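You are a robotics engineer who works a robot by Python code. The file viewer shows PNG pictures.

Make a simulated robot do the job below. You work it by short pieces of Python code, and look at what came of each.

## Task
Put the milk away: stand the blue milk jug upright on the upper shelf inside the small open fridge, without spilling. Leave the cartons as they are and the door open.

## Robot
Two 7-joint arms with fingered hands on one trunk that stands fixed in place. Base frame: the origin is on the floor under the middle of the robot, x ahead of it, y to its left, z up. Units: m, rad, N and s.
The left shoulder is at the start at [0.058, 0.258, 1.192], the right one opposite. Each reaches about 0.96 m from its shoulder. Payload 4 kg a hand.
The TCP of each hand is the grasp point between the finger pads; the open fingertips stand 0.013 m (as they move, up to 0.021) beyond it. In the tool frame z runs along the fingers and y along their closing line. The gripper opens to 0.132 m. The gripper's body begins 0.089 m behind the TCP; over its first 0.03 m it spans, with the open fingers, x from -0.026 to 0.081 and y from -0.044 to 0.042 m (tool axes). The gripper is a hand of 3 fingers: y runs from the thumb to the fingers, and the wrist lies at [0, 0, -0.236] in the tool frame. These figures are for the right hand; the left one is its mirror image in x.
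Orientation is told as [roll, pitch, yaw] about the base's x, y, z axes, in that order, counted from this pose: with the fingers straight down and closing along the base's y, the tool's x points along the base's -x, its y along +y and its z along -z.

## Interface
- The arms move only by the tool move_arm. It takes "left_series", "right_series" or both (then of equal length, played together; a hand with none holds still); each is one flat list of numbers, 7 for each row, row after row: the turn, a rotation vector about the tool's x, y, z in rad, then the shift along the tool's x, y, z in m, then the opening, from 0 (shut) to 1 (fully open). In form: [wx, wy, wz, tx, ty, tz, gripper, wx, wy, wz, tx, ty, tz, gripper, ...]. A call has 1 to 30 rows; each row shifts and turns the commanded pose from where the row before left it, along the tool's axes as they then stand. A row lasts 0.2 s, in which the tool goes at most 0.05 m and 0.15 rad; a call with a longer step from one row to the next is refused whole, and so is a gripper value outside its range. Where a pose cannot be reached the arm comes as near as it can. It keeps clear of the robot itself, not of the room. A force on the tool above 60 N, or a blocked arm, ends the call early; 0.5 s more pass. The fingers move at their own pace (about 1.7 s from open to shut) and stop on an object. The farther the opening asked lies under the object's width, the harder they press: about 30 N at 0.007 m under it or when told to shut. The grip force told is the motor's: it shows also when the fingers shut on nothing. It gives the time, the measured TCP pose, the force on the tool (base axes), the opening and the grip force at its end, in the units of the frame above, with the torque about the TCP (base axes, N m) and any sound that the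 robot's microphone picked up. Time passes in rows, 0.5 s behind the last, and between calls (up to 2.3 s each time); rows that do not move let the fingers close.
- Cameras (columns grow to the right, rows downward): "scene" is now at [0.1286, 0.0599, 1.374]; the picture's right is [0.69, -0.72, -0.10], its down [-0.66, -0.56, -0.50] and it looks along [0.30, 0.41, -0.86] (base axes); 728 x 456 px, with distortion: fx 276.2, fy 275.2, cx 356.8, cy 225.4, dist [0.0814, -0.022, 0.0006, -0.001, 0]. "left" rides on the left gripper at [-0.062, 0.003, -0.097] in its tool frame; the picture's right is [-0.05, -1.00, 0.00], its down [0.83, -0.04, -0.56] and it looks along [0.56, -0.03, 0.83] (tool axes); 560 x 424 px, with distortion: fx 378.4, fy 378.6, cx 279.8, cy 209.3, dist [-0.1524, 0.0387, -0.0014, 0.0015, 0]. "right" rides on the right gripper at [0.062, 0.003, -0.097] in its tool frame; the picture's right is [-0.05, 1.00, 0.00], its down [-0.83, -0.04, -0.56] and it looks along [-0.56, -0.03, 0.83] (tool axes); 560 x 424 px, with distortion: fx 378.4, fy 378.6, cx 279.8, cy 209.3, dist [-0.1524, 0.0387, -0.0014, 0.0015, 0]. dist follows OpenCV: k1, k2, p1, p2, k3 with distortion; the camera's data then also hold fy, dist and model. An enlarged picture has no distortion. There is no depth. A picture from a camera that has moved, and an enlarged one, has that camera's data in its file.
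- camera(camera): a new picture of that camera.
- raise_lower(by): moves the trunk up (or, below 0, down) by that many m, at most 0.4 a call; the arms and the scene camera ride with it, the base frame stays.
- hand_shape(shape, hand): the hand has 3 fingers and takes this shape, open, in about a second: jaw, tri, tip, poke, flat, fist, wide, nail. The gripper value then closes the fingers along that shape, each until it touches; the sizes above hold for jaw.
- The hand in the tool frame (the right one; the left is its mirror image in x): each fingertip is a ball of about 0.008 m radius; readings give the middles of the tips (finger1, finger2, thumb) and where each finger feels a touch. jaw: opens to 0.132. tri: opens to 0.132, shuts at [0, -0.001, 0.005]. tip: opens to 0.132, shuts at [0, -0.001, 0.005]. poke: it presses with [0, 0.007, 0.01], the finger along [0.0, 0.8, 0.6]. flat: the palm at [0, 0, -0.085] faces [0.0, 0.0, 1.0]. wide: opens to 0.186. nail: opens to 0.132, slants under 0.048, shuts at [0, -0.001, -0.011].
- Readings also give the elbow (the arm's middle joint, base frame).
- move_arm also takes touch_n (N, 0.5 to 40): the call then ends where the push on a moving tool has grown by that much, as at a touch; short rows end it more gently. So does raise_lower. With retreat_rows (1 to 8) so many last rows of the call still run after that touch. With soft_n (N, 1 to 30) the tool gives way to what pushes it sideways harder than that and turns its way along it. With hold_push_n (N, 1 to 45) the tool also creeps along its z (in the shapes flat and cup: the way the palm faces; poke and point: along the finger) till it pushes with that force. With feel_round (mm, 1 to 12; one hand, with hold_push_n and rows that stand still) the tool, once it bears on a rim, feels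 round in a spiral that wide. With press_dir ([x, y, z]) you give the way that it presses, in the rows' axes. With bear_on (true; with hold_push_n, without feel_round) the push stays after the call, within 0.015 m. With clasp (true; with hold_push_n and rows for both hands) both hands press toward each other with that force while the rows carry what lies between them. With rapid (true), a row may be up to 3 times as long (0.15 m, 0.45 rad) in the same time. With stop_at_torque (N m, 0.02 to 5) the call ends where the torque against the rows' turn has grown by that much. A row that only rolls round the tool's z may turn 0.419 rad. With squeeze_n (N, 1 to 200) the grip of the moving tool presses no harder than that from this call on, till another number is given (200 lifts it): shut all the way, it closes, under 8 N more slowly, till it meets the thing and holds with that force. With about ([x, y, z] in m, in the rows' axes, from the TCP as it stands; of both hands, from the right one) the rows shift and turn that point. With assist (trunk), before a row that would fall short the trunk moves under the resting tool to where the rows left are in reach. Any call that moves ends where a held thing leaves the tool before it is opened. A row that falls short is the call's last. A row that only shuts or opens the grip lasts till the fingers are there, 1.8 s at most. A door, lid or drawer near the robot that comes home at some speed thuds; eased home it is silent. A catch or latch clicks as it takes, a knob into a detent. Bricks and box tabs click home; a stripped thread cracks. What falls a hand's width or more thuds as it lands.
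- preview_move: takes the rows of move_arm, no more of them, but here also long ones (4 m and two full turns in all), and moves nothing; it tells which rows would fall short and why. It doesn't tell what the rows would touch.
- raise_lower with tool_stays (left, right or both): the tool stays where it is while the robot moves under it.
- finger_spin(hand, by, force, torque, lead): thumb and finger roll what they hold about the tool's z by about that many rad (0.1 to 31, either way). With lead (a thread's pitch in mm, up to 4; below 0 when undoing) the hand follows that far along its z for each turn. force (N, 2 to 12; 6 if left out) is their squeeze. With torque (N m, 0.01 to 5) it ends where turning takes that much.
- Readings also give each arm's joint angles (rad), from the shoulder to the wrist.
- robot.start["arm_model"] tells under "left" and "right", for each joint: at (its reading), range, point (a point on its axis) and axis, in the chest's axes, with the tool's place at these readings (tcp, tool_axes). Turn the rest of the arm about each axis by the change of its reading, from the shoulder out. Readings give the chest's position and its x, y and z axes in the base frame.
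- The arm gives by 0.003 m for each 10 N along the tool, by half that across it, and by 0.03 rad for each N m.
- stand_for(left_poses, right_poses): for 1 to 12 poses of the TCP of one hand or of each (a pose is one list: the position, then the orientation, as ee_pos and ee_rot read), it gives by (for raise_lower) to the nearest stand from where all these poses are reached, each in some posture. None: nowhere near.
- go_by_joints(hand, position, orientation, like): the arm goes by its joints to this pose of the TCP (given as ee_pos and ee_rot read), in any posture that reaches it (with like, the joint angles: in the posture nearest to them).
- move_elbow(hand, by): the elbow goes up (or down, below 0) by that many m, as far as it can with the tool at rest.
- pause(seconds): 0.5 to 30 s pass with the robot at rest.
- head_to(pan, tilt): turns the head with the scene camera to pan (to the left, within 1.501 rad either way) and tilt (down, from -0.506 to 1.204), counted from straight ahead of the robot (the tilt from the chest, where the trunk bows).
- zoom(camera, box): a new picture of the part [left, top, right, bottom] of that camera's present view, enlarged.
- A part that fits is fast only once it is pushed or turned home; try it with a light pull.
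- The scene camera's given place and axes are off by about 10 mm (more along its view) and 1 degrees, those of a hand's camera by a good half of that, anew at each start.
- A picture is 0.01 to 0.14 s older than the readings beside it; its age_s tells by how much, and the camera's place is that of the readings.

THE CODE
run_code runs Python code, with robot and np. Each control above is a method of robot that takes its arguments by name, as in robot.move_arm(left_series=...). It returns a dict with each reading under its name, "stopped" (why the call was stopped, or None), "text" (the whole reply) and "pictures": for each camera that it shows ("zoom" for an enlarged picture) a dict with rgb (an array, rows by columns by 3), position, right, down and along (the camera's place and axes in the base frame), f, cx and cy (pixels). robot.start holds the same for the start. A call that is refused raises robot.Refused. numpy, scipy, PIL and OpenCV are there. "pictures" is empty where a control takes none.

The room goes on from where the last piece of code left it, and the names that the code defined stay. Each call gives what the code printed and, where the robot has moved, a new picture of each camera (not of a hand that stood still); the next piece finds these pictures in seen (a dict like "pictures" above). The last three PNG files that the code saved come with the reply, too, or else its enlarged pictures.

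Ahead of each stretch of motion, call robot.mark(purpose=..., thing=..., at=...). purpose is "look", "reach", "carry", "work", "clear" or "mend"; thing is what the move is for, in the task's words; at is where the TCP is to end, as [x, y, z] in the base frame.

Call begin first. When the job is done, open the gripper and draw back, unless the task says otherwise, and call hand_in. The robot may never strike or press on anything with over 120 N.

Request:
begin()

```text
The code runs in /workdir/runs/start0.
t: 0.0
left_ee_pos: [0.3002, 0.4308, 1.0478]
left_ee_rot: [-0.001, -0.002, 0.002]
left_contact_force: [-0.4, -0.1, 0.4]
left_wrist_torque: [0.01, 0.0, -0.01]
left_opening: 0.132
left_finger_force: 0.0
left_shape: jaw
left_fingertips: [[-0.0122, 0.0736, 0.0046], [0.0118, 0.074, 0.0053], [0.0, -0.0746, 0.0043]]
left_joint angles: [0.827, 2.292, -0.712, 2.278, -1.086, 1.307, -1.403]
left_elbow: [-0.0548, 0.5296, 1.366]
right_ee_pos: [0.558, 0.03, 1.1515]
right_ee_rot: [-0.001, 0.001, 0.001]
right_contact_force: [0.0, 0.0, -0.2]
right_wrist_torque: [0.0, -0.01, -0.01]
right_opening: 0.132
right_finger_force: 0.1
right_shape: jaw
right_fingertips: [[0.0116, 0.0746, 0.0043], [-0.0122, 0.0738, 0.005], [-0.0005, -0.0749, 0.004]]
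right_joint angles: [1.789, 0.161, -1.143, 1.513, 1.621, -2.012, -0.192]
right_elbow: [0.3959, -0.2847, 1.2315]
trunk travel left (down, up): [-0.225, 0.237]
chest position: [0.0213, 0.0027, 1.1951]
chest axes: [[0.9892, 0.0001, -0.1469], [-0.0004, 1.0, -0.0018], [0.1469, 0.0019, 0.9892]]
head pan, tilt: [0.766, 0.934]
at 0 s; pictures: scene, right, left
```

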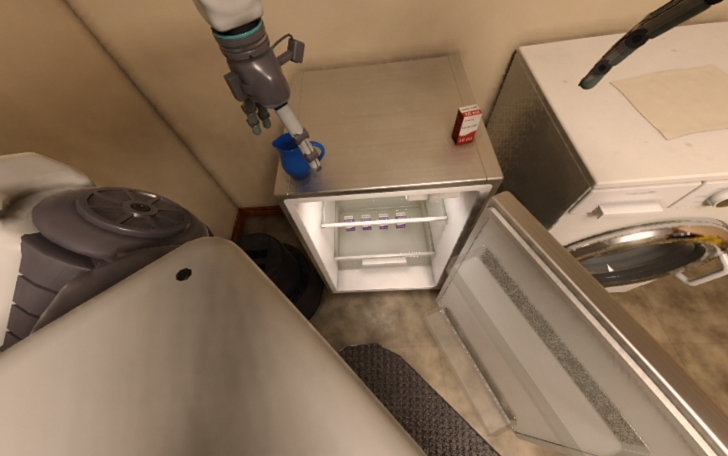

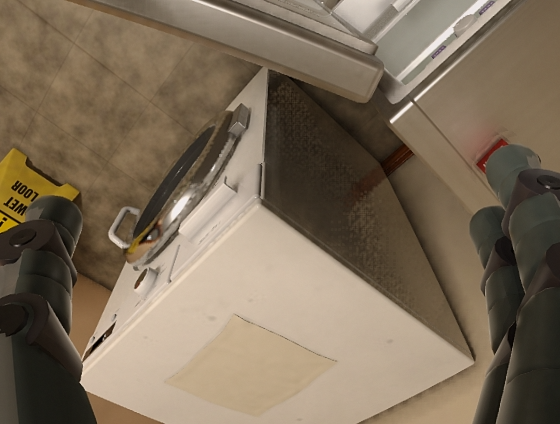

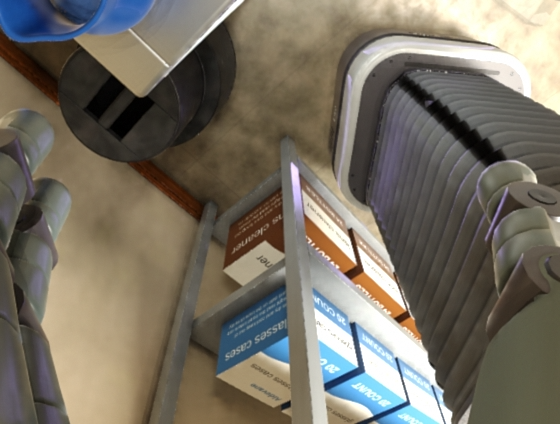

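```python
print(robot.start.keys())
for k,v in robot.start['pictures'].items():
    print(k,{a:b for a,b in v.items() if a!='rgb'})
print(robot.start['arm_model'])
z1=robot.zoom(camera='scene',box=[250,110,350,200])
z2=robot.zoom(camera='scene',box=[270,160,510,310])
z3=robot.zoom(camera='scene',box=[260,40,520,220])
print(z1['text'])
```

```text
dict_keys(['stopped', 'text', 't', 'left_ee_pos', 'left_ee_rot', 'left_contact_force', 'left_wrist_torque', 'left_opening', 'left_finger_force', 'left_shape', 'left_fingertips', 'left_joint angles', 'left_elbow', 'right_ee_pos', 'right_ee_rot', 'right_contact_force', 'right_wrist_torque', 'right_opening', 'right_finger_force', 'right_shape', 'right_fingertips', 'right_joint angles', 'right_elbow', 'trunk travel left (down, up)', 'chest position', 'chest axes', 'head pan, tilt', 'pictures', 'arm_model'])
scene {'position': array([0.1286, 0.0599, 1.374 ]), 'right': array([ 0.6866, -0.7201, -0.1006]), 'down': array([-0.66  , -0.5592, -0.5017]), 'along': array([ 0.305 ,  0.4108, -0.8592]), 'f': 276.2, 'cx': 356.8, 'cy': 225.4, 'fy': 275.2, 'dist': array([ 0.0814, -0.022 ,  0.0006, -0.001 ,  0.    ]), 'model': 'radial', 'age_s': 0.025}
right {'position': array([0.4955, 0.0315, 1.2486]), 'right': array([ 5.030e-02,  9.987e-01, -8.000e-04]), 'down': array([ 0.831 , -0.0413,  0.5547]), 'along': array([ 0.5539, -0.0285, -0.832 ]), 'f': 378.4, 'cx': 279.8, 'cy': 209.3, 'fy': 378.6, 'dist': array([-0.1524,  0.0387, -0.0014,  0.0015,  0.    ]), 'model': 'radial', 'age_s': 0.034}
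left {'position': array([0.3638, 0.4366, 1.1459]), 'right': array([ 0.0542, -0.9985,  0.0011]), 'down': array([-0.8303, -0.0445,  0.5555]), 'along': array([-0.5545, -0.031 , -0.8316]), 'f': 378.4, 'cx': 279.8, 'cy': 209.3, 'fy': 378.6, 'dist': array([-0.1524,  0.0387, -0.0014,  0.0015,  0.    ]), 'model': 'radial', 'age_s': 0.021}
{'left': {'at': [0.82659, 2.29092, -0.71122, 2.27713, -1.0849, 1.30725, -1.40272], 'range': [[-1.15192, 2.96706], [-0.40143, 2.56563], [-2.56563, 2.56563], [0.03491, 2.51327], [-2.86234, 2.86234], [-2.00713, 2.00713], [-3.00197, 3.00197]], 'point': [[0.0362, 0.1824, 0.0008], [0.0362, 0.256, 0.001], [-0.0134, 0.3325, 0.0465], [-0.1016, 0.5245, 0.1598], [0.0214, 0.5323, 0.1614], [0.2589, 0.4275, 0.1302], [0.2671, 0.4277, 0.0758]], 'axis': [[0.0003, -1.0, -0.0018], [0.6751, -0.0012, 0.7377], [0.4867, -0.7508, -0.4466], [-0.0207, 0.5012, -0.8651], [-0.9803, 0.16, 0.1161], [0.1642, 0.9861, 0.0274], [-0.1491, -0.0027, 0.9888]], 'slides': [False, False, False, False, False, False, False], 'tcp': [0.2942, 0.4282, -0.1035], 'tool_axes': [[-0.9888, -0.0008, -0.1491], [-0.0012, 1.0, 0.0025], [0.1491, 0.0027, -0.9888]]}, 'right': {'at': [1.78896, 0.16074, -1.14337, 1.5132, 1.62211, -2.01149, -0.19181], 'range': [[-1.15192, 2.96706], [-0.40143, 2.56563], [-2.56563, 2.56563], [0.03491, 2.51327], [-2.86234, 2.86234], [-2.00713, 2.00713], [-3.00197, 3.00197]], 'point': [[0.0363, -0.1868, 0.0002], [0.0363, -0.2604, 0.0], [0.1344, -0.2767, 0.0221], [0.365, -0.2865, 0.0873], [0.4079, -0.1875, 0.1469], [0.498, 0.0247, 0.2703], [0.5062, 0.0248, 0.2159]], 'axis': [[0.0003, -1.0, -0.0018], [0.2195, 0.0018, -0.9756], [0.9631, -0.1602, 0.2163], [-0.2644, -0.4108, 0.8725], [0.1062, 0.8868, 0.4498], [0.9709, -0.1902, 0.1457], [0.1489, 0.0026, -0.9888]], 'slides': [False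, False, False, False, False, False, False], 'tcp': [0.5332, 0.0253, 0.0366], 'tool_axes': [[-0.9888, -0.0004, -0.1489], [-0.0007, 1.0, 0.0025], [0.1489, 0.0026, -0.9888]]}}
5.09 times; it has an f, cx and cy of its own
at 0 s; pictures: 002_zoom.png, 003_zoom.png, 004_zoom.png
```

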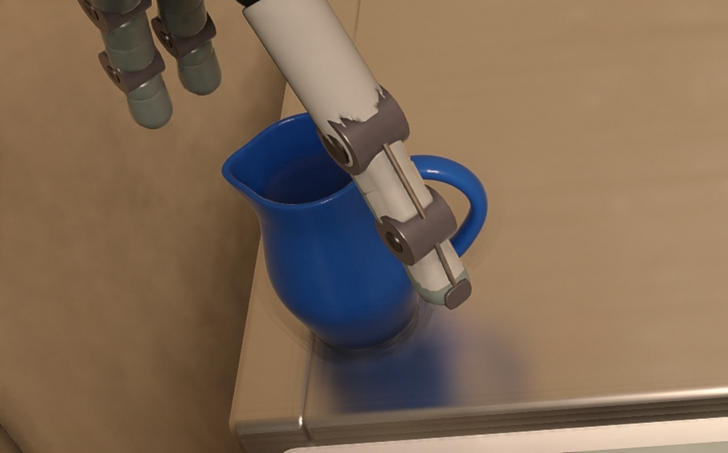

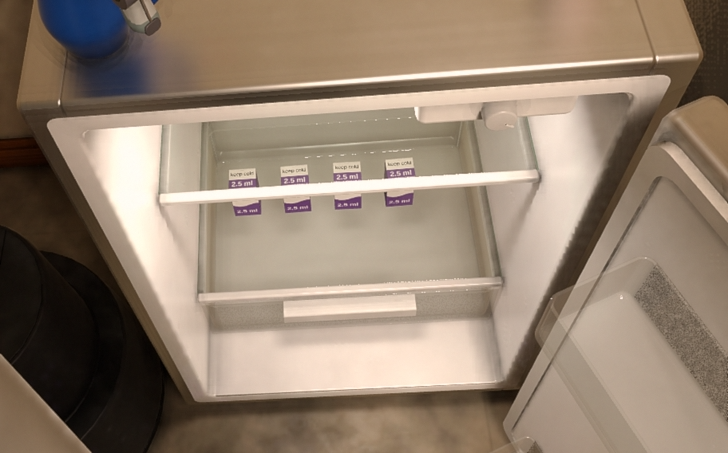

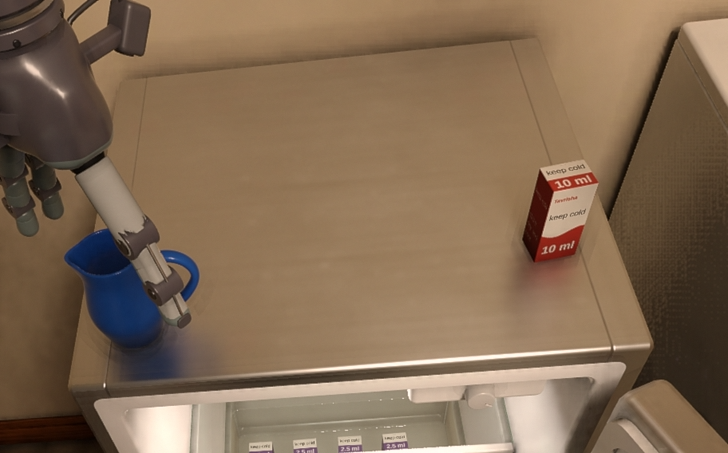

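```python
import cv2
from PIL import Image
from scipy.spatial.transform import Rotation as R
def ray(p,u,v):
    fx=p['f']; fy=p.get('fy',fx)
    if 'dist' in p and p['dist'] is not None:
        K=np.array([[fx,0,p['cx']],[0,fy,p['cy']],[0,0,1]])
        x,y=cv2.undistortPointsIter(np.array([[[u,v]]],float),K,np.array(p['dist'],float),None,None,(3,100,1e-9))[0,0]
    else:
        x=(u-p['cx'])/fx; y=(v-p['cy'])/fy
    d=x*np.array(p['right'])+y*np.array(p['down'])+np.array(p['along'])
    return np.array(p['position']),d/np.linalg.norm(d)
def proj(p,X):
    X=np.atleast_2d(X)-np.array(p['position'])
    c=np.stack([X@p['right'],X@p['down'],X@p['along']],1)
    fx=p['f']; fy=p.get('fy',fx)
    K=np.array([[fx,0,p['cx']],[0,fy,p['cy']],[0,0,1]])
    d=np.array(p['dist'],float) if p.get('dist') is not None else np.zeros(5)
    return cv2.projectPoints(c.astype(float),np.zeros(3),np.zeros(3),K,d)[0][:,0]
def atz(p,u,v,z):
    o,d=ray(p,u,v); return o+d*(z-o[2])/d[2]
def tri(*obs):
    A=np.zeros((3,3));b=np.zeros(3);rs=[]
    for p,u,v in obs:
        o,d=ray(p,u,v);M=np.eye(3)-np.outer(d,d);A+=M;b+=M@o;rs.append((o,M))
    X=np.linalg.solve(A,b)
    return X,[np.linalg.norm(M@(X-o)) for o,M in rs]
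np.set_printoptions(precision=4,suppress=True)
Z1,Z2,Z3=[z['pictures']['zoom'] for z in (z1,z2,z3)]
print({a:b for a,b in Z1.items() if a!='rgb'})
S0=robot.start['pictures']
Z4=robot.zoom(camera='left',box=[0,0,260,190])['pictures']['zoom']
Z5=robot.zoom(camera='right',box=[320,0,560,190])['pictures']['zoom']
Z6=robot.zoom(camera='scene',box=[420,150,728,456])['pictures']['zoom']
```

```text
{'position': array([0.1286, 0.0599, 1.374 ]), 'right': array([ 0.6866, -0.7201, -0.1006]), 'down': array([-0.66  , -0.5592, -0.5017]), 'along': array([ 0.305 ,  0.4108, -0.8592]), 'f': 1405.2, 'cx': 649.0, 'cy': 581.7, 'age_s': 0.025}
at 0 s; pictures: 005_zoom.png, 006_zoom.png, 007_zoom.png
```

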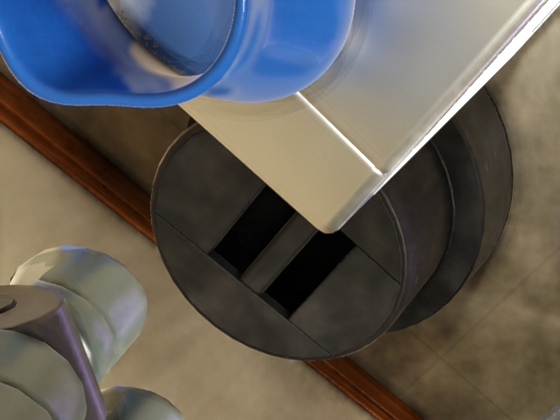

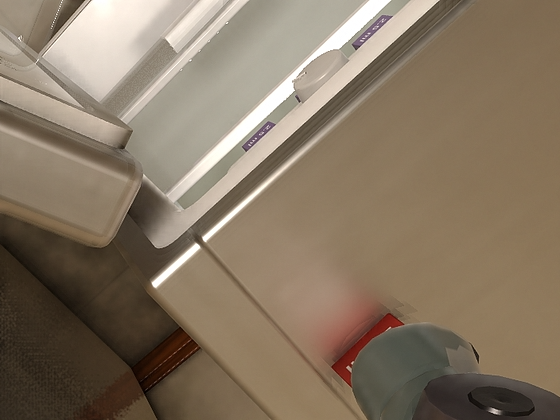

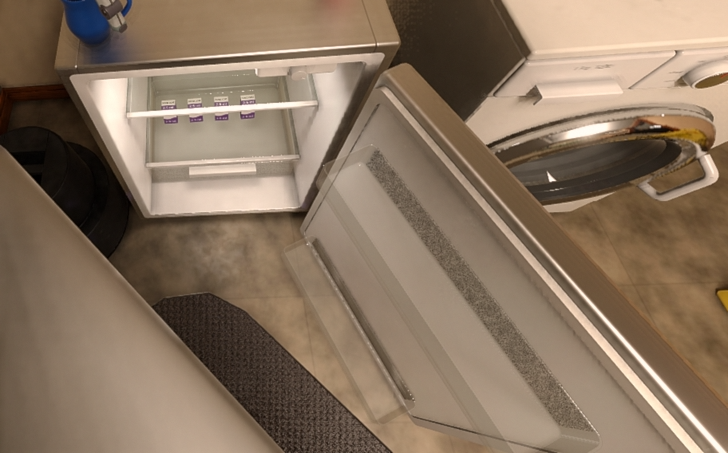

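```python
print('seamL',tri((Z1,302,421),(Z4,380,174)))
print('seamR',tri((Z3,612,348),(Z5,200,240)))
print('cornerL',tri((Z1,232,425),(Z4,328,230)))
print('cornerR',tri((Z3,651,345),(Z5,152,286)))
print('spout',tri((Z1,223,170),(Z4,22,92)))
print('knob',tri((Z2,502,121),(Z5,312,80)))
for z in (0.82,0.84,0.86):
    print(z,[atz(Z3,*uv,z) for uv in [(68,385),(651,345),(538,38),(122,78)]])
print([atz(Z2,*uv,0.03) for uv in [(195,402),(515,390)]])
```

```text
seamL (array([0.283 , 0.5319, 0.8098]), [np.float64(0.0020611165638393905), np.float64(0.0020611165638394985)])
seamR (array([0.6402, 0.1823, 0.8023]), [np.float64(0.0037282952214886785), np.float64(0.0037282952214885783)])
cornerL (array([0.2568, 0.5589, 0.8104]), [np.float64(0.0015329750982699356), np.float64(0.0015329750982700098)])
cornerR (array([0.6694, 0.1571, 0.7988]), [np.float64(0.004082017719787917), np.float64(0.004082017719787923)])
spout (array([0.3269, 0.6066, 0.9067]), [np.float64(0.0023846675396258957), np.float64(0.0023846675396258796)])
knob (array([0.5666, 0.2674, 0.7176]), [np.float64(0.004622207090137218), np.float64(0.00462220709013737)])
0.82 [array([0.2548, 0.5555, 0.82  ]), array([0.6473, 0.1497, 0.82  ]), array([1.0127, 0.515 , 0.82  ]), array([0.6312, 0.921 , 0.82  ])]
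0.84 [array([0.2503, 0.5376, 0.84  ]), array([0.6286, 0.1465, 0.84  ]), array([0.9808, 0.4986, 0.84  ]), array([0.613, 0.89 , 0.84 ])]
0.86 [array([0.2457, 0.5197, 0.86  ]), array([0.6099, 0.1433, 0.86  ]), array([0.9488, 0.4822, 0.86  ]), array([0.5949, 0.8589, 0.86  ])]
[array([0.2465, 0.5245, 0.03  ]), array([0.6066, 0.1526, 0.03  ])]
at 0 s; pictures: none, as the robot has not moved
```

```python
U=np.array([0.715,-0.699,0]);U/=np.linalg.norm(U);N=np.array([-U[1],U[0],0]);ZZ=np.array([0,0,1.])
def F(X): return np.array([X@U,X@N,X[2]])
def B(u,n,z): return u*U+n*N+z*ZZ
# shelf edge: intersect scene rays with plane from right camera
o,d1=ray(Z5,200,173);_,d2=ray(Z5,370,12);nn=np.cross(d1,d2)
for uv in [(162,199),(350,187),(537,176)]:
    o2,d=ray(Z2,*uv);t=(o-o2)@nn/(d@nn);print('shelf',F(o2+t*d))
for nm,X in [('cL',[0.2568,0.5589,0.8104]),('cR',[0.6694,0.1571,0.7988]),('knob',[0.5666,0.2674,0.7176]),('spout',[0.3269,0.6066,0.9067])]:print(nm,F(np.array(X)))
print('carton4',[ (F(x[0]),x[1]) for x in [tri((Z2,400,202),(Z5,260,137)),tri((Z2,348,205),(Z5,372,32)),tri((Z2,298,208),(Z5,372,32))]])
Z7=robot.zoom(camera='scene',box=[262,120,337,195])['pictures']['zoom']
Z8=robot.zoom(camera='left',box=[0,0,170,110])['pictures']['zoom']
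Z9=robot.zoom(camera='scene',box=[280,175,400,250])['pictures']['zoom']
```

```text
shelf [-0.171   0.7155  0.4062]
shelf [0.085  0.7178 0.3934]
shelf [0.3392 0.7232 0.373 ]
cL [-0.2071  0.5792  0.8104]
cR [0.3688 0.5803 0.7988]
knob [0.2182 0.5873 0.7176]
spout [-0.1903  0.6623  0.9067]
carton4 [(array([0.1758, 0.8498, 0.1144]), [np.float64(0.003444330608829142), np.float64(0.003444330608829208)]), (array([0.0752, 0.7369, 0.3458]), [np.float64(0.018401127613401895), np.float64(0.018401127613402065)]), (array([0.0014, 0.8494, 0.121 ]), [np.float64(0.00245426632397603), np.float64(0.002454266323976036)])]
at 0 s; pictures: 008_zoom.png, 009_zoom.png, 010_zoom.png
```

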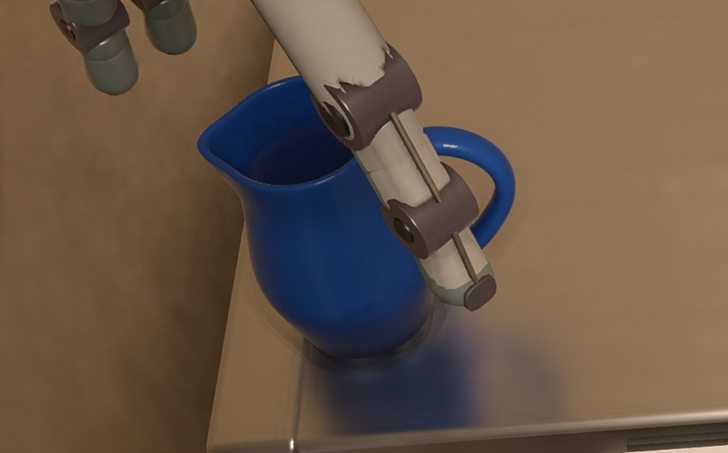

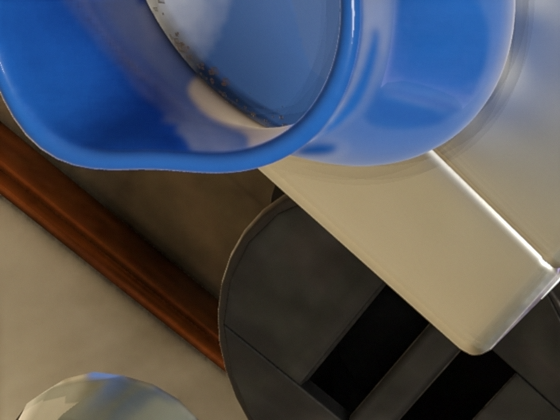

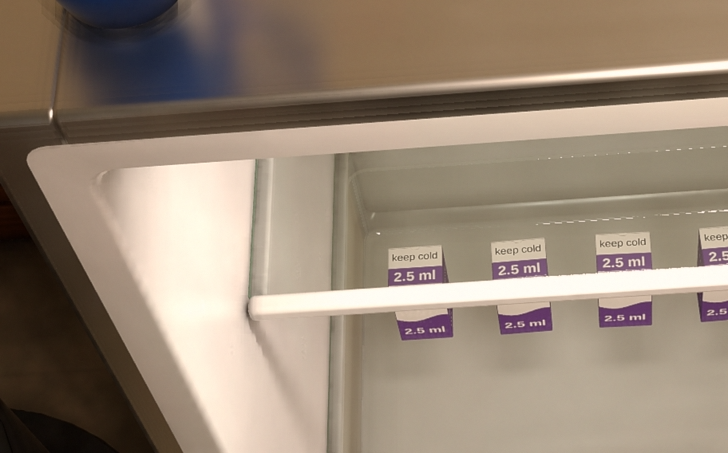

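```python
def atn(p,u,v,n):
    o,d=ray(p,u,v); return F(o+d*(n-o@N)/(d@N))
def atu(p,u,v,uu):
    o,d=ray(p,u,v); return F(o+d*(uu-o@U)/(d@U))
for nm,uv in [('outTL',(48,121)),('outTR',(670,77)),('inTL',(83,131)),('inTR',(633,94)),('inBL',(208,398)),('inBR',(503,385))]:
    print(nm,atn(Z2,*uv,0.578))
for z in (0.40,0.45,0.5,0.55,0.6):
    print(z,F(atz(Z2,160,199,z)),F(atz(Z2,539,176,z)))
for z in (0.15,0.2,0.25,0.3,0.35):
    print('low',z,F(atz(Z2,198,297,z)),F(atz(Z2,502,283,z)))
print('rim',[F(atz(Z7,*uv,0.907)) for uv in [(199,146),(245,185),(290,190),(340,175),(290,78),(250,97)]])
print('base',[F(atz(Z7,*uv,0.807)) for uv in [(310,340),(365,358),(420,330),(435,305)]])
print('handle',[F(atz(Z7,514,180,z)) for z in (0.86,0.87,0.88,0.89)])
print('rimL',[F(atz(Z4,*uv,0.907)) for uv in [(22,92),(60,105),(160,105),(225,70),(246,10)]])
```

```text
outTL [-0.1903  0.578   0.7853]
outTR [0.3553 0.578  0.7687]
inTL [-0.1642  0.578   0.7657]
inTR [0.3295 0.578  0.7483]
inBL [-0.1819  0.578  -0.051 ]
inBR [ 0.3323  0.578  -0.0864]
0.4 [-0.1752  0.7195  0.4   ] [0.3339 0.707  0.4   ]
0.45 [-0.1637  0.6894  0.45  ] [0.3194 0.6775 0.45  ]
0.5 [-0.1521  0.6593  0.5   ] [0.3048 0.648  0.5   ]
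0.55 [-0.1405  0.6291  0.55  ] [0.2902 0.6186 0.55  ]
0.6 [-0.129  0.599  0.6  ] [0.2757 0.5891 0.6   ]
low 0.15 [-0.1655  0.6813  0.15  ] [0.3134 0.6671 0.15  ]
low 0.2 [-0.1567  0.6589  0.2   ] [0.3026 0.6453 0.2   ]
low 0.25 [-0.1479  0.6365  0.25  ] [0.2918 0.6234 0.25  ]
low 0.3 [-0.1391  0.6141  0.3   ] [0.2811 0.6016 0.3   ]
low 0.35 [-0.1303  0.5917  0.35  ] [0.2703 0.5798 0.35  ]
rim [array([-0.1873,  0.6592,  0.907 ]), array([-0.1654,  0.6343,  0.907 ]), array([-0.1466,  0.6289,  0.907 ]), array([-0.1268,  0.6344,  0.907 ]), array([-0.1526,  0.6939,  0.907 ]), array([-0.1688,  0.685 ,  0.907 ])]
base [array([-0.1705,  0.6395,  0.807 ]), array([-0.1442,  0.6259,  0.807 ]), array([-0.1199,  0.6392,  0.807 ]), array([-0.1137,  0.6532,  0.807 ])]
handle [array([-0.0671,  0.6712,  0.86  ]), array([-0.0648,  0.6607,  0.87  ]), array([-0.0626,  0.6503,  0.88  ]), array([-0.0603,  0.6398,  0.89  ])]
rimL [array([-0.1929,  0.663 ,  0.907 ]), array([-0.1879,  0.6536,  0.907 ]), array([-0.1654,  0.6329,  0.907 ]), array([-0.1423,  0.6246,  0.907 ]), array([-0.1243,  0.6287,  0.907 ])]
at 0 s; pictures: none, as the robot has not moved
```

```python
L=S0['left'];Sc=S0['scene'];Rr=S0['right']
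for nm,uv in [('post1',(287,142)),('post2',(210,207)),('skirt',(140,170)),('skirt2',(30,70)),('robotbase',(340,200)),('robotbase2',(345,45))]:
    X=atz(L,*uv,0.0);print(nm,X,F(X))
for z in (0.3,0.5,0.7,0.9):
    print(z,atz(L,310,420,z),atz(L,165,420,z))
print('door',[atz(Z6,*uv,0.8) for uv in [(385,70),(410,65),(728,400),(640,453)]])
print('bin',tri((Sc,240,238),(L,70,125)))
# belly: rays tangent -> distance to the axis
from scipy.optimize import least_squares
def prof(p,pts,c):
    out=[]
    for uv in pts:
        o,d=ray(p,*uv); o=F(o);d=F(d)
        t=((c-o[:2])@d[:2])/(d[:2]@d[:2]); X=o+t*d
        out.append((round(np.linalg.norm(X[:2]-c),4),round(X[2],3)))
    return out
c=np.array([-0.143,0.661])
print(prof(Z7,[(243,205),(247,235),(252,265),(265,297),(290,326),(310,343)],c))
print(prof(Z4,[(355,5),(350,35),(335,62),(300,92),(270,101)],c))
print(robot.preview_move(left_series=[0,0,0,0,0,-0.02,1]))
```

```text
post1 [-0.1352  0.3848  0.    ] [-0.3656  0.1807  0.    ]
post2 [-0.4039  0.6487  0.    ] [-0.7423  0.1815  0.    ]
skirt [-0.2625  0.889   0.    ] [-0.8091  0.4522  0.    ]
skirt2 [0.0817 1.2076 0.    ] [-0.7857  0.9206  0.    ]
robotbase [-0.3486  0.18    0.    ] [-0.3751 -0.115   0.    ]
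robotbase2 [0.1801 0.2368 0.    ] [-0.0367  0.2952  0.    ]
0.3 [-1.3703  0.2017  0.3   ] [-1.437   0.8875  0.3   ]
0.5 [-0.9603  0.2573  0.5   ] [-1.0112  0.7809  0.5   ]
0.7 [-0.5503  0.3128  0.7   ] [-0.5854  0.6743  0.7   ]
0.9 [-0.1403  0.3683  0.9   ] [-0.1597  0.5677  0.9   ]
door [array([0.6033, 0.1418, 0.8   ]), array([0.6358, 0.1177, 0.8   ]), array([ 0.4522, -0.3285,  0.8   ]), array([ 0.3478, -0.2832,  0.8   ])]
bin (array([0.1096, 0.8029, 0.4905]), [np.float64(0.018452609784256006), np.float64(0.018452609784256186)])
[(np.float64(0.0353), np.float64(0.885)), (np.float64(0.0391), np.float64(0.869)), (np.float64(0.0427), np.float64(0.853)), (np.float64(0.0437), np.float64(0.834)), (np.float64(0.0393), np.float64(0.811)), (np.float64(0.0344), np.float64(0.796))]
[(np.float64(0.0162), np.float64(0.68)), (np.float64(0.0292), np.float64(0.712)), (np.float64(0.0386), np.float64(0.758)), (np.float64(0.0448), np.float64(0.821)), (np.float64(0.0441), np.float64(0.851))]
{'stopped': None, 'text': 'every row is in reach\nleft fingertips at the last pose, as now bent (base frame): [[0.312, 0.505, 1.064], [0.288, 0.505, 1.064], [0.3, 0.356, 1.065]]', 'every row is in reach': '', 'left fingertips at the last pose, as now bent (base frame)': [[0.312, 0.505, 1.064], [0.288, 0.505, 1.064], [0.3, 0.356, 1.065]], 'pictures': {}}
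at 0 s; pictures: scene
```

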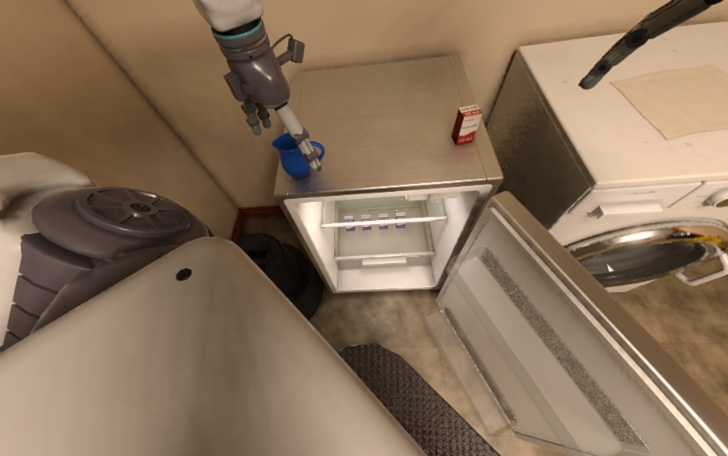

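```python
R0=np.diag([-1.,1,-1])
def rot(rpy): return R.from_euler('xyz',rpy).as_matrix()@R0
def rpy(M): return R.from_matrix(M@R0.T).as_euler('xyz')
def ori(yaw,down): return rot([0,-np.radians(90-down),np.radians(yaw)])
AM=robot.start['arm_model']['left']
def fk(q,cp,ca):
    Rm=np.eye(3);t=np.zeros(3);pts=[]
    for i in range(7):
        p=np.array(AM['point'][i]);a=np.array(AM['axis'][i]);a=a/np.linalg.norm(a)
        pts.append(Rm@p+t)
        Ri=R.from_rotvec(a*(q[i]-AM['at'][i])).as_matrix()
        t=Rm@(p-Ri@p)+t;Rm=Rm@Ri
    C=np.array(ca).T
    return C@(Rm@np.array(AM['tcp'])+t)+cp, C@Rm@np.array(AM['tool_axes']).T, np.array([C@p+cp for p in pts])
st=robot.start
print(fk(st['left_joint angles'],np.array(st['chest position']),st['chest axes']))
J=B(-0.143,0.661,0.85);print(J)
for yaw,dn in [(0,20),(0,35),(10,30)]:
    g=list(J)+list(rpy(ori(yaw,dn)))
    print(yaw,dn,'grasp',robot.stand_for(left_poses=[g])['text'])
    for py in (25,45):
        pl=list(B(0.03,0.77,0.49))+list(rpy(ori(py,dn)))
        print('  place',py,robot.stand_for(left_poses=[pl])['text'],'| both',robot.stand_for(left_poses=[g,pl])['text'])
```

```text
(array([0.2966, 0.431 , 1.0486]), array([[-1.    , -0.001 ,  0.002 ],
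       [-0.001 ,  1.    ,  0.0022],
       [-0.002 ,  0.0022, -1.    ]]), array([[ 0.0572,  0.1851,  1.1902],
       [ 0.0572,  0.2587,  1.1903],
       [ 0.0147,  0.3352,  1.2425],
       [-0.0562,  0.5273,  1.3673],
       [ 0.0657,  0.5351,  1.3507],
       [ 0.2961,  0.4304,  1.2849],
       [ 0.2962,  0.4306,  1.2299]]))
[0.3598 0.5726 0.85  ]
0 20 grasp by: 0.0
  place 25 by: -0.2 | both by: -0.2
  place 45 by: -0.2 | both by: -0.2
0 35 grasp by: 0.0
  place 25 by: -0.1 | both by: -0.1
  place 45 by: -0.1 | both by: -0.1
10 30 grasp by: 0.0
  place 25 by: -0.1 | both by: -0.1
  place 45 by: -0.1 | both by: -0.1
at 0 s; pictures: scene
```

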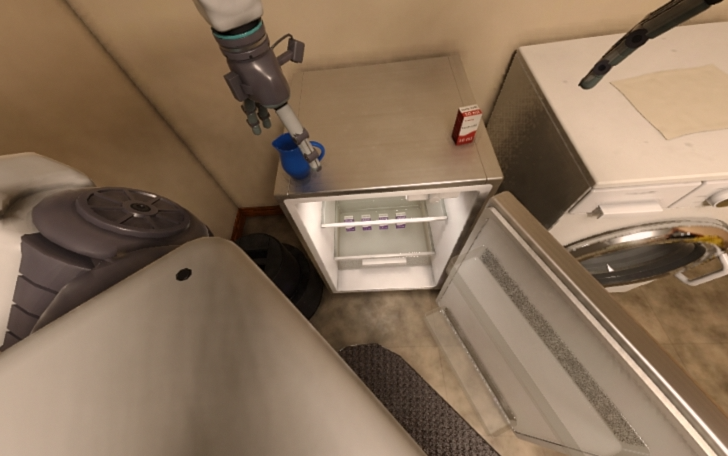

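```python
lo=np.array(AM['range'])[:,0];hi=np.array(AM['range'])[:,1]
def err(q,P,M,cp,ca):
    p,m,pts=fk(q,cp,ca);return np.r_[P-p,0.3*R.from_matrix(M@m.T).as_rotvec()]
def ik_step(q,P,M,cp,ca,it=8):
    q=np.array(q,float)
    for _ in range(it):
        e=err(q,P,M,cp,ca)
        if np.linalg.norm(e)<1e-4:break
        Jm=np.array([(e-err(q+1e-5*np.eye(7)[i],P,M,cp,ca))/1e-5 for i in range(7)]).T
        q=np.clip(q+Jm.T@np.linalg.solve(Jm@Jm.T+1e-5*np.eye(6),e),lo,hi)
    return q,np.linalg.norm(err(q,P,M,cp,ca))
from scipy.spatial.transform import Slerp
def follow(q,P1,M1,cp,ca,n=12):
    P0,M0,_=fk(q,cp,ca);sl=Slerp([0,1],R.from_matrix([M0,M1]))
    for s in np.linspace(0,1,n+1)[1:]:
        q,e=ik_step(q,P0+(P1-P0)*s,sl(s).as_matrix(),cp,ca)
    return q,e
def family(q,P,M,cp,ca,step=0.25,n=8):
    out=[]
    for sg in (1,-1):
        qq=q.copy();prev=None
        for k in range(n):
            e=err(qq,P,M,cp,ca)
            Jm=np.array([(e-err(qq+1e-5*np.eye(7)[i],P,M,cp,ca))/1e-5 for i in range(7)]).T
            v=np.linalg.svd(Jm)[2][-1]
            v=v*(np.sign(v@prev) if prev is not None else sg);prev=v
            qn,ee=ik_step(qq+step*v,P,M,cp,ca)
            if ee>2e-3 or np.linalg.norm(qn-qq)<0.05:break
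            qq=qn;out.append((sg*(k+1),qq))
    return [x[1] for x in sorted(out+[(0,q)],key=lambda x:x[0])]
cp0=np.array(st['chest position']);ca0=st['chest axes'];q0=np.array(st['left_joint angles'])
for yaw,dn in [(0,22),(10,22)]:
    M=ori(yaw,dn)
    q1,e=follow(q0,J-0.11*M[:,2],M,cp0,ca0);print('pre',q1.round(2),round(e,4),fk(q1,cp0,ca0)[2][3],F(fk(q1,cp0,ca0)[2][3]))
    q2,e=follow(q1,J,M,cp0,ca0);print('grasp',q2.round(2),round(e,4),fk(q2,cp0,ca0)[2][3],F(fk(q2,cp0,ca0)[2][3]))
    for q in family(q2,J,M,cp0,ca0,0.4,5): print('    ',q.round(2),F(fk(q,cp0,ca0)[2][3]))
M=ori(45,22)
q3,e=follow(q2,B(0.0,0.5,0.87),M,cp0,ca0);print('out',q3.round(2),round(e,4),F(fk(q3,cp0,ca0)[2][3]))
cp1=cp0-[0,0,0.2]
q4,e=follow(q3,B(0.03,0.52,0.54),M,cp1,ca0);print('down',q4.round(2),round(e,4),F(fk(q4,cp1,ca0)[2][3]))
q5,e=follow(q4,B(0.03,0.76,0.51),M,cp1,ca0);print('in',q5.round(2),round(e,4),F(fk(q5,cp1,ca0)[2][3]))
for q in family(q5,B(0.03,0.76,0.51),M,cp1,ca0,0.4,5): print('    ',q.round(2),F(fk(q,cp1,ca0)[2][3]))
```

```text
pre [ 1.98  2.57 -2.31  2.16 -0.84  0.57 -3.  ] 0.1764 [-0.2001  0.463   1.0987] [-0.4668  0.1912  1.0987]
grasp [ 2.23  2.57 -2.46  1.97 -0.94  0.38 -3.  ] 0.0588 [-0.169   0.4602  1.0335] [-0.4426  0.2109  1.0335]
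     [ 2.23  2.57 -2.46  1.97 -0.94  0.38 -3.  ] [-0.4426  0.2109  1.0335]
pre [ 1.89  2.57 -2.41  2.32 -0.89  0.38 -3.  ] 0.2296 [-0.2082  0.4612  1.1201] [-0.4713  0.1842  1.1201]
grasp [ 2.18  2.57 -2.53  2.06 -0.93  0.11 -3.  ] 0.0625 [-0.1778  0.4587  1.045 ] [-0.4478  0.2037  1.045 ]
     [ 2.18  2.57 -2.53  2.06 -0.93  0.11 -3.  ] [-0.4478  0.2037  1.045 ]
out [ 1.25  1.11 -2.37  2.51 -0.31 -2.01 -2.24] 0.0623 [-0.2451  0.5347  1.0941]
down [ 1.1   0.9  -2.3   2.1  -0.19 -2.   -2.07] 0.0 [-0.19    0.5269  0.8399]
in [ 1.29  1.03 -2.28  1.64 -0.15 -1.35 -2.13] 0.0 [-0.2133  0.5427  0.8905]
     [ 0.2   0.91 -0.81  1.56 -0.59 -1.17 -2.66] [-0.2917  0.4304  0.7643]
     [ 0.39  1.01 -1.1   1.57 -0.49 -1.24 -2.54] [-0.2847  0.4641  0.795 ]
     [ 0.61  1.06 -1.39  1.59 -0.4  -1.28 -2.44] [-0.2726  0.4898  0.8212]
     [ 0.84  1.09 -1.69  1.6  -0.32 -1.31 -2.34] [-0.2572  0.5101  0.8446]
     [ 1.07  1.07 -1.99  1.62 -0.24 -1.34 -2.24] [-0.2381  0.5274  0.8671]
     [ 1.29  1.03 -2.28  1.64 -0.15 -1.35 -2.13] [-0.2133  0.5427  0.8905]
     [ 1.49  0.94 -2.57  1.66 -0.05 -1.36 -2.  ] [-0.1793  0.5554  0.9158]
at 0 s; pictures: none, as the robot has not moved
```

```python
PT=np.array(AM['point']);AX=np.array(AM['axis']);AX/=np.linalg.norm(AX,axis=1)[:,None];AT=np.array(AM['at']);TCP=np.array(AM['tcp']);TA=np.array(AM['tool_axes']).T
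KS=[np.array([[0,-a[2],a[1]],[a[2],0,-a[0]],[-a[1],a[0],0]]) for a in AX];K2=[k@k for k in KS]
def fkj(q,cp,ca):
    Rm=np.array(ca).T.copy();t=np.array(cp,float);pts=np.zeros((7,3));axs=np.zeros((7,3))
    for i in range(7):
        pts[i]=Rm@PT[i]+t;axs[i]=Rm@AX[i];d=q[i]-AT[i]
        Rm=Rm@(np.eye(3)+np.sin(d)*KS[i]+(1-np.cos(d))*K2[i]);t=pts[i]-Rm@PT[i]
    p=Rm@TCP+t
    return p,Rm@TA,pts,np.vstack([np.cross(axs,p-pts).T,0.3*axs.T])
def rv(M): return cv2.Rodrigues(M)[0][:,0]
def ik(q,P,M,cp,ca,it=40,mg=0.0):
    q=np.array(q,float)
    for _ in range(it):
        p,m,pts,Jm=fkj(q,cp,ca);e=np.r_[P-p,0.3*rv(M@m.T)]
        if np.linalg.norm(e)<2e-4:break
        dq=Jm.T@np.linalg.solve(Jm@Jm.T+1e-4*np.eye(6),e)
        bad=((q+dq)>hi-mg)|((q+dq)<lo+mg)
        if bad.any():
            J2=Jm*(~bad);dq=J2.T@np.linalg.solve(J2@J2.T+1e-4*np.eye(6),e)
        dq*=min(1,0.5/(np.abs(dq).max()+1e-9))
        q=np.clip(q+dq,lo+mg,hi-mg)
    return q,np.linalg.norm(e),pts
rng=np.random.default_rng(0)
def sols(P,M,cp,ca,n=40):
    out=[]
    for _ in range(n):
        q,e,pts=ik(rng.uniform(lo,hi),P,M,cp,ca)
        if e<1e-3: out.append((q,F(pts[3]),min((q-lo).min(),(hi-q).min())))
    return out
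for yaw,dn in [(-30,25),(0,25),(0,40),(20,25),(45,25),(90,25),(120,25)]:
    s=sols(J,ori(yaw,dn),cp0,ca0,40);print(yaw,dn,len(s))
    s.sort(key=lambda x:(x[0][4]>0,x[0][5]>0,x[0][2]));last=None
    for q,e,m in s:
        if last is None or np.linalg.norm(q-last)>0.8: print('    ',q.round(2),e.round(2),round(m,2));last=q
```

```text
-30 25 14
     [ 1.03  1.98 -1.7   1.73 -2.78 -0.78 -0.69] [-0.43  0.4   1.25] 0.08
     [ 2.64  1.02  2.26  1.61 -1.89 -1.27 -1.17] [-0.27  0.52  1.3 ] 0.31
     [ 2.12  0.74  2.28  1.6  -1.47 -1.66 -1.22] [-0.15  0.56  1.26] 0.29
     [-0.95  0.76  0.72  1.68 -0.65  0.89  2.91] [-0.45  0.26  1.06] 0.09
     [ 2.21  2.43 -2.18  1.94  2.22 -0.9   0.22] [-0.45  0.26  1.06] 0.14
     [-0.4   0.35  1.02  1.98  1.71 -1.38  0.44] [-0.34  0.22  0.92] 0.54
     [-0.5   2.16 -0.99  1.97  1.35  1.28  1.61] [-0.27  0.52  1.31] 0.41
     [2.56 0.95 2.19 1.97 1.4  1.33 1.6 ] [-0.25  0.52  1.31] 0.38
0 25 15
     [ 1.63  2.27 -2.09  2.07 -2.78 -0.16 -0.68] [-0.48  0.28  1.19] 0.08
     [-0.01  2.06 -1.24  1.94 -1.48 -0.98 -1.46] [-0.34  0.47  1.32] 0.51
     [ 2.38  0.81  2.23  1.96 -1.16 -1.43 -1.33] [-0.19  0.54  1.31] 0.34
     [-1.15  0.63  0.63  2.09 -0.22  0.14  2.65] [-0.47  0.21  1.09] 0.01
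     [-0.31 -0.01  1.07  1.95 -1.75  1.1  -2.74] [-0.25  0.15  0.88] 0.26
     [ 1.94  2.5  -2.4   2.29  1.12 -0.08  1.39] [-0.47  0.21  1.11] 0.06
     [-0.85  0.35  0.79  2.3   1.33 -0.51  0.99] [-0.41  0.15  1.  ] 0.21
     [ 0.55 -0.27  1.47  2.25  0.73 -1.82  0.34] [-0.    0.28  0.88] 0.13
     [ 1.3   2.16 -2.05  2.3   1.8   0.38  1.05] [-0.46  0.33  1.24] 0.21
     [-0.61  2.29 -0.82  2.29  2.07  1.35  1.43] [-0.22  0.53  1.33] 0.22
     [2.89 1.   2.13 2.3  1.97 1.12 1.34] [-0.29  0.49  1.33] 0.08
     [2.32 0.73 2.4  2.28 2.16 1.51 1.52] [-0.16  0.54  1.31] 0.17
0 40 15
     [-0.08  2.23 -1.12  2.01 -1.5  -0.7  -1.31] [-0.3   0.47  1.37] 0.33
     [ 1.68  0.07  1.97  2.08 -0.65 -1.79 -0.67] [0.06 0.5  1.17] 0.21
     [ 2.95  0.87  2.07  2.01 -1.45 -0.77 -1.3 ] [-0.28  0.48  1.37] 0.02
     [ 1.83  2.36 -2.23  2.02 -1.29  0.3  -2.34] [-0.48  0.26  1.15] 0.21
     [ 1.58  2.26 -2.22  2.09 -0.59  0.05 -2.95] [-0.48  0.29  1.2 ] 0.05
     [-0.95  0.57  0.9   2.01 -1.6   0.63 -2.24] [-0.45  0.21  1.05] 0.2
     [-0.04 -0.04  1.23  2.04 -2.19  1.52 -2.6 ] [-0.19  0.2   0.85] 0.36
     [ 1.58  2.27 -2.25  2.22  0.14 -0.08  2.59] [-0.48  0.28  1.2 ] 0.29
     [-0.8   0.42  0.81  2.35  1.05 -0.82  1.32] [-0.42  0.18  1.  ] 0.16
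     [-0.33  0.1   0.89  2.34  0.93 -1.29  1.04] [-0.28  0.17  0.88] 0.17
     [ 0.37 -0.2   1.2   2.29  0.54 -1.81  0.57] [-0.05  0.26  0.86] 0.2
20 25 17
     [-0.08  2.04 -1.21  2.14 -0.98 -1.11 -1.74] [-0.33  0.48  1.31] 0.37
     [-0.94  0.41  0.5   2.25 -0.27 -0.29  2.58] [-0.43  0.15  1.02] 0.21
     [-1.13  0.62  0.56  2.16 -0.87 -0.28 -2.88] [-0.46  0.2   1.09] 0.02
     [ 2.63  0.94  2.19  2.15 -0.88 -1.29 -1.56] [-0.25  0.52  1.32] 0.34
     [ 2.02  2.54 -2.27  2.24 -2.82  0.29 -0.79] [-0.47  0.2   1.09] 0.03
     [-0.79  0.26  0.8   2.13 -2.08  0.38 -1.91] [-0.39  0.13  0.98] 0.36
     [-1.02  0.5   0.83  2.19 -2.5   0.26 -1.22] [-0.45  0.18  1.06] 0.13
     [-0.53 -0.02  0.9   2.13 -2.02  0.64 -2.27] [-0.29  0.1   0.91] 0.38
     [-0.63  0.04  0.6   2.38  0.47 -0.57  1.53] [-0.32  0.1   0.93] 0.13
     [ 1.53  2.19 -2.1   2.38  2.67  0.57  0.32] [-0.47  0.31  1.21] 0.13
45 25 8
     [-0.57  2.15 -0.73  2.34 -0.31 -1.44 -1.72] [-0.25  0.53  1.3 ] 0.18
     [-0.64  0.19  0.32  2.29 -0.6  -0.77  2.68] [-0.34  0.13  0.94] 0.23
     [-0.32 -0.31  0.49  2.33 -0.33 -0.68  1.9 ] [-0.16  0.08  0.88] 0.09
     [ 2.86  1.18  2.23  2.32 -0.4  -1.4  -1.93] [-0.32  0.5   1.28] 0.11
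     [ 1.65 -0.4   2.56  2.29 -2.57  1.22  2.58] [0.17 0.36 1.14] 0.0
90 25 6
     [-0.12  0.14  0.11  2.   -0.97 -1.61  2.97] [-0.22  0.22  0.86] 0.04
     [ 2.06  1.22 -2.55  2.04 -2.47  1.86  0.97] [-0.26  0.54  1.21] 0.01
     [-0.91  2.19  0.28  2.01 -2.25  1.68  1.17] [-0.19  0.55  1.27] 0.24
     [-0.84  2.57 -0.15  2.3   0.99 -1.41 -1.46] [-0.09  0.54  1.32] 0.0
     [-0.2   0.46  0.23  2.26  2.49  1.84 -0.29] [-0.3   0.29  0.9 ] 0.16
120 25 14
     [ 2.01  0.99 -2.57  1.64 -1.92  1.86  1.17] [-0.19  0.56  1.22] 0.0
     [-0.96  2.57  0.07  1.63 -1.5   1.46  1.22] [-0.08  0.54  1.29] 0.0
     [ 1.95  1.09 -2.56  1.99  1.22 -1.95 -1.65] [-0.22  0.56  1.21] 0.0
     [-0.92  2.54  0.08  2.    1.59 -1.48 -1.57] [-0.09  0.54  1.3 ] 0.03
     [ 0.27 -0.13  0.44  2.    1.77  1.77 -0.44] [-0.07  0.25  0.86] 0.24
at 0 s; pictures: none, as the robot has not moved
```

```python
Mg=ori(-3,22);J=B(-0.143,0.661,0.848)
Pp=J-0.105*Mg[:,2];print(Pp,rpy(Mg))
qg,e,pts=ik([-0.01,2.06,-1.24,1.94,-1.48,-0.98,-1.46],Pp,Mg,cp0,ca0);print(qg,e)
fam=family(qg,Pp,Mg,cp0,ca0,0.25,5)
hp=np.array([[0.012,0.074,0.005],[-0.012,0.074,0.005],[0,-0.075,0.004],[0,0,-0.089],[-0.09,0,-0.1]])
for q in fam:
    cl=[];low=[];el=[]
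    for s in np.linspace(0,1,21):
        p,m,pts,_=fkj(q0+(q-q0)*s,cp0,ca0);W=p+hp@m.T
        cl.append(np.hypot(np.maximum(np.linalg.norm(W[:,:2]-J[:2],axis=1)-0.048,0),np.maximum(W[:,2]-0.91,0)).min());low.append(W[:,2].min());el.append(F(pts[3]))
    print(q.round(2),'elbow',el[-1].round(2),'min n',np.min(el,0)[1].round(2),'jug',round(min(cl),3),'low',round(min(low),3),'dq',np.abs(q-q0).max().round(2),np.linalg.norm(q-q0).round(2))
q=fam[len(fam)//2]
for s in np.linspace(0,1,9):
    p,m,pts,_=fkj(q0+(q-q0)*s,cp0,ca0);print(p,np.degrees(rpy(m)).round(0))
```

```text
[0.2626 0.5777 0.8873] [ 0.     -1.1868 -0.0524]
[-0.032   2.1469 -1.4927  1.9795 -1.6253 -1.3027 -1.4047] 6.472072977530358e-07
[ 0.89  2.26 -1.93  2.   -2.08 -0.81 -1.24] elbow [-0.44  0.33  1.33] min n 0.33 jug 0.0 low 0.874 dq 2.12 2.66
[ 0.72  2.21 -1.86  1.99 -1.97 -0.91 -1.3 ] elbow [-0.42  0.36  1.34] min n 0.34 jug 0.0 low 0.873 dq 2.22 2.67
[ 0.54  2.18 -1.78  1.99 -1.87 -1.01 -1.35] elbow [-0.4   0.39  1.34] min n 0.34 jug 0.002 low 0.868 dq 2.32 2.71
[ 0.35  2.16 -1.69  1.98 -1.78 -1.11 -1.38] elbow [-0.38  0.41  1.35] min n 0.34 jug 0.0 low 0.862 dq 2.42 2.76
[ 0.16  2.15 -1.59  1.98 -1.7  -1.21 -1.39] elbow [-0.35  0.44  1.35] min n 0.34 jug 0.0 low 0.855 dq 2.51 2.83
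[-0.03  2.15 -1.49  1.98 -1.63 -1.3  -1.4 ] elbow [-0.33  0.46  1.35] min n 0.34 jug 0.0 low 0.847 dq 2.61 2.93
[-0.22  2.16 -1.39  1.98 -1.55 -1.4  -1.41] elbow [-0.3   0.48  1.34] min n 0.34 jug 0.0 low 0.841 dq 2.71 3.04
[-0.42  2.19 -1.3   1.98 -1.48 -1.5  -1.4 ] elbow [-0.28  0.5   1.33] min n 0.34 jug 0.0 low 0.834 dq 2.81 3.17
[-0.6   2.23 -1.22  1.98 -1.39 -1.61 -1.38] elbow [-0.25  0.52  1.32] min n 0.34 jug 0.0 low 0.828 dq 2.92 3.32
[-0.78  2.28 -1.15  1.99 -1.31 -1.72 -1.36] elbow [-0.21  0.54  1.3 ] min n 0.34 jug 0.0 low 0.823 dq 3.03 3.48
[-0.96  2.34 -1.1   1.99 -1.21 -1.84 -1.32] elbow [-0.18  0.55  1.28] min n 0.34 jug 0.0 low 0.819 dq 3.15 3.65
[0.2966 0.431  1.0486] [ 0. -0.  0.]
[0.3444 0.4515 0.9994] [ -2. -10.   3.]
[0.3777 0.4776 0.9547] [ -3. -19.   6.]
[0.3949 0.5061 0.9164] [ -3. -28.   7.]
[0.3955 0.5333 0.8867] [ -3. -37.   8.]
[0.3807 0.5559 0.8676] [ -2. -45.   6.]
[0.352  0.5712 0.8606] [ -1. -53.   4.]
[0.3117 0.5783 0.8668] [  0. -61.   0.]
[0.2626 0.5777 0.8873] [  0. -68.  -3.]
at 0 s; pictures: none, as the robot has not moved
```

```python
def pose(r): return np.array(r['left_ee_pos']),rot(r['left_ee_rot'])
def rows(P0,M0,wps,g=1):
    out=[]
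    for w in wps:
        P,M=w[0],w[1];gg=w[2] if len(w)>2 else g
        out+=list(R.from_matrix(M0.T@M).as_rotvec())+list(M0.T@(P-P0))+[gg];P0,M0=P,M
    return [float(x) for x in out]
def line(P0,M0,P1,M1,n,ease=True):
    sl=Slerp([0,1],R.from_matrix([M0,M1]));s=np.linspace(0,1,n+1)[1:]
    if ease: s=0.5*s+0.5*(3*s**2-2*s**3)
    return [(P0+(P1-P0)*x,sl(min(x,1)).as_matrix()) for x in s]
P0,M0=pose(st)
w=line(P0,M0,Pp,Mg,12)
print(robot.preview_move(left_series=rows(P0,M0,w+line(Pp,Mg,J,Mg,4)))['text'])
# split: joints to a via, rows afterwards
qE=np.array([-0.03,2.15,-1.49,1.98,-1.63,-1.3,-1.4])
for dn,Pv in [(45,np.array([0.265,0.56,0.99])),(35,np.array([0.25,0.57,1.0])),(30,np.array([0.25,0.57,0.99]))]:
    Mv=ori(-2,dn);qv,e,pts=ik(q0+0.75*(qE-q0),Pv,Mv,cp0,ca0);print(dn,qv.round(2),round(e,4),F(pts[3]))
    cl=[]
    for s in np.linspace(0,1,7):
        p,m,pts,_=fkj(q0+(qv-q0)*s,cp0,ca0);W=p+hp@m.T
        print('   ',p,np.hypot(np.maximum(np.linalg.norm(W[:,:2]-J[:2],axis=1)-0.048,0),np.maximum(W[:,2]-0.91,0)).min().round(3))
    q1,e=follow(qv,Pp,Mg,cp0,ca0);print('  pre',q1.round(2),round(e,4),F(fk(q1,cp0,ca0)[2][3]))
    q2,e=follow(q1,J,Mg,cp0,ca0);print('  grasp',q2.round(2),round(e,4),F(fk(q2,cp0,ca0)[2][3]))
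```

```text
left hand would fall short: row 6, 7, 8, 9, 10, 11, 12 (row 6: joint 2 at its end (1 is at the shoulder); short by 0.011 m and 0.07 rad; another posture of the arm reaches the last pose; with assist the robot looks for a place from which the rows are in reach)
left fingertips at the last pose, as now bent (base frame): [[0.372, 0.646, 0.859], [0.363, 0.647, 0.837], [0.359, 0.498, 0.848]]
45 [ 0.18  2.19 -1.34  2.31 -1.5  -0.63 -1.51] 0.1941 [-0.4108  0.3734  1.335 ]
    [0.2966 0.431  1.0486] 0.139
    [0.3315 0.4342 0.9915] 0.077
    [0.3524 0.4369 0.9409] 0.024
    [0.3594 0.4384 0.8994] 0.014
    [0.3534 0.4384 0.8691] 0.013
    [0.3359 0.4372 0.8522] 0.015
    [0.3089 0.4353 0.8498] 0.025
  pre [ 0.24  2.15 -1.63  1.98 -1.73 -1.17 -1.39] 0.0 [-0.363   0.4287  1.3486]
  grasp [ 0.28  1.99 -1.43  1.89 -1.65 -0.92 -1.44] 0.0 [-0.3735  0.4488  1.2983]
35 [ 0.18  2.19 -1.47  2.25 -1.62 -0.92 -1.47] 0.1822 [-0.4131  0.3706  1.3334]
    [0.2966 0.431  1.0486] 0.139
    [0.3393 0.4423 0.9873] 0.07
    [0.364  0.4536 0.9351] 0.012
    [0.3703 0.4625 0.895 ] 0.0
    [0.3591 0.4675 0.87  ] 0.0
    [0.3324 0.4679 0.8624] 0.0
    [0.2931 0.4649 0.874 ] 0.014
  pre [ 0.21  2.15 -1.62  1.98 -1.72 -1.18 -1.39] 0.0 [-0.3591  0.4328  1.3487]
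  grasp [ 0.25  1.99 -1.41  1.89 -1.64 -0.94 -1.44] 0.0 [-0.3703  0.4515  1.2993]
30 [ 0.18  2.19 -1.7   2.19 -1.69 -1.18 -1.45] 0.1308 [-0.289   0.4923  1.3407]
    [0.2966 0.431  1.0486] 0.139
    [0.3424 0.4515 0.9795] 0.06
    [0.3635 0.4742 0.9213] 0.0
    [0.3595 0.4942 0.879 ] 0.0
    [0.3329 0.5071 0.857 ] 0.0
    [0.2878 0.5113 0.8586] 0.017
    [0.2298 0.5076 0.8862] 0.073
  pre [ 0.21  2.15 -1.62  1.98 -1.72 -1.18 -1.39] 0.0001 [-0.3599  0.4319  1.3487]
  grasp [ 0.25  1.99 -1.41  1.89 -1.64 -0.93 -1.44] 0.0 [-0.371   0.451   1.2991]
at 0 s; pictures: scene
```

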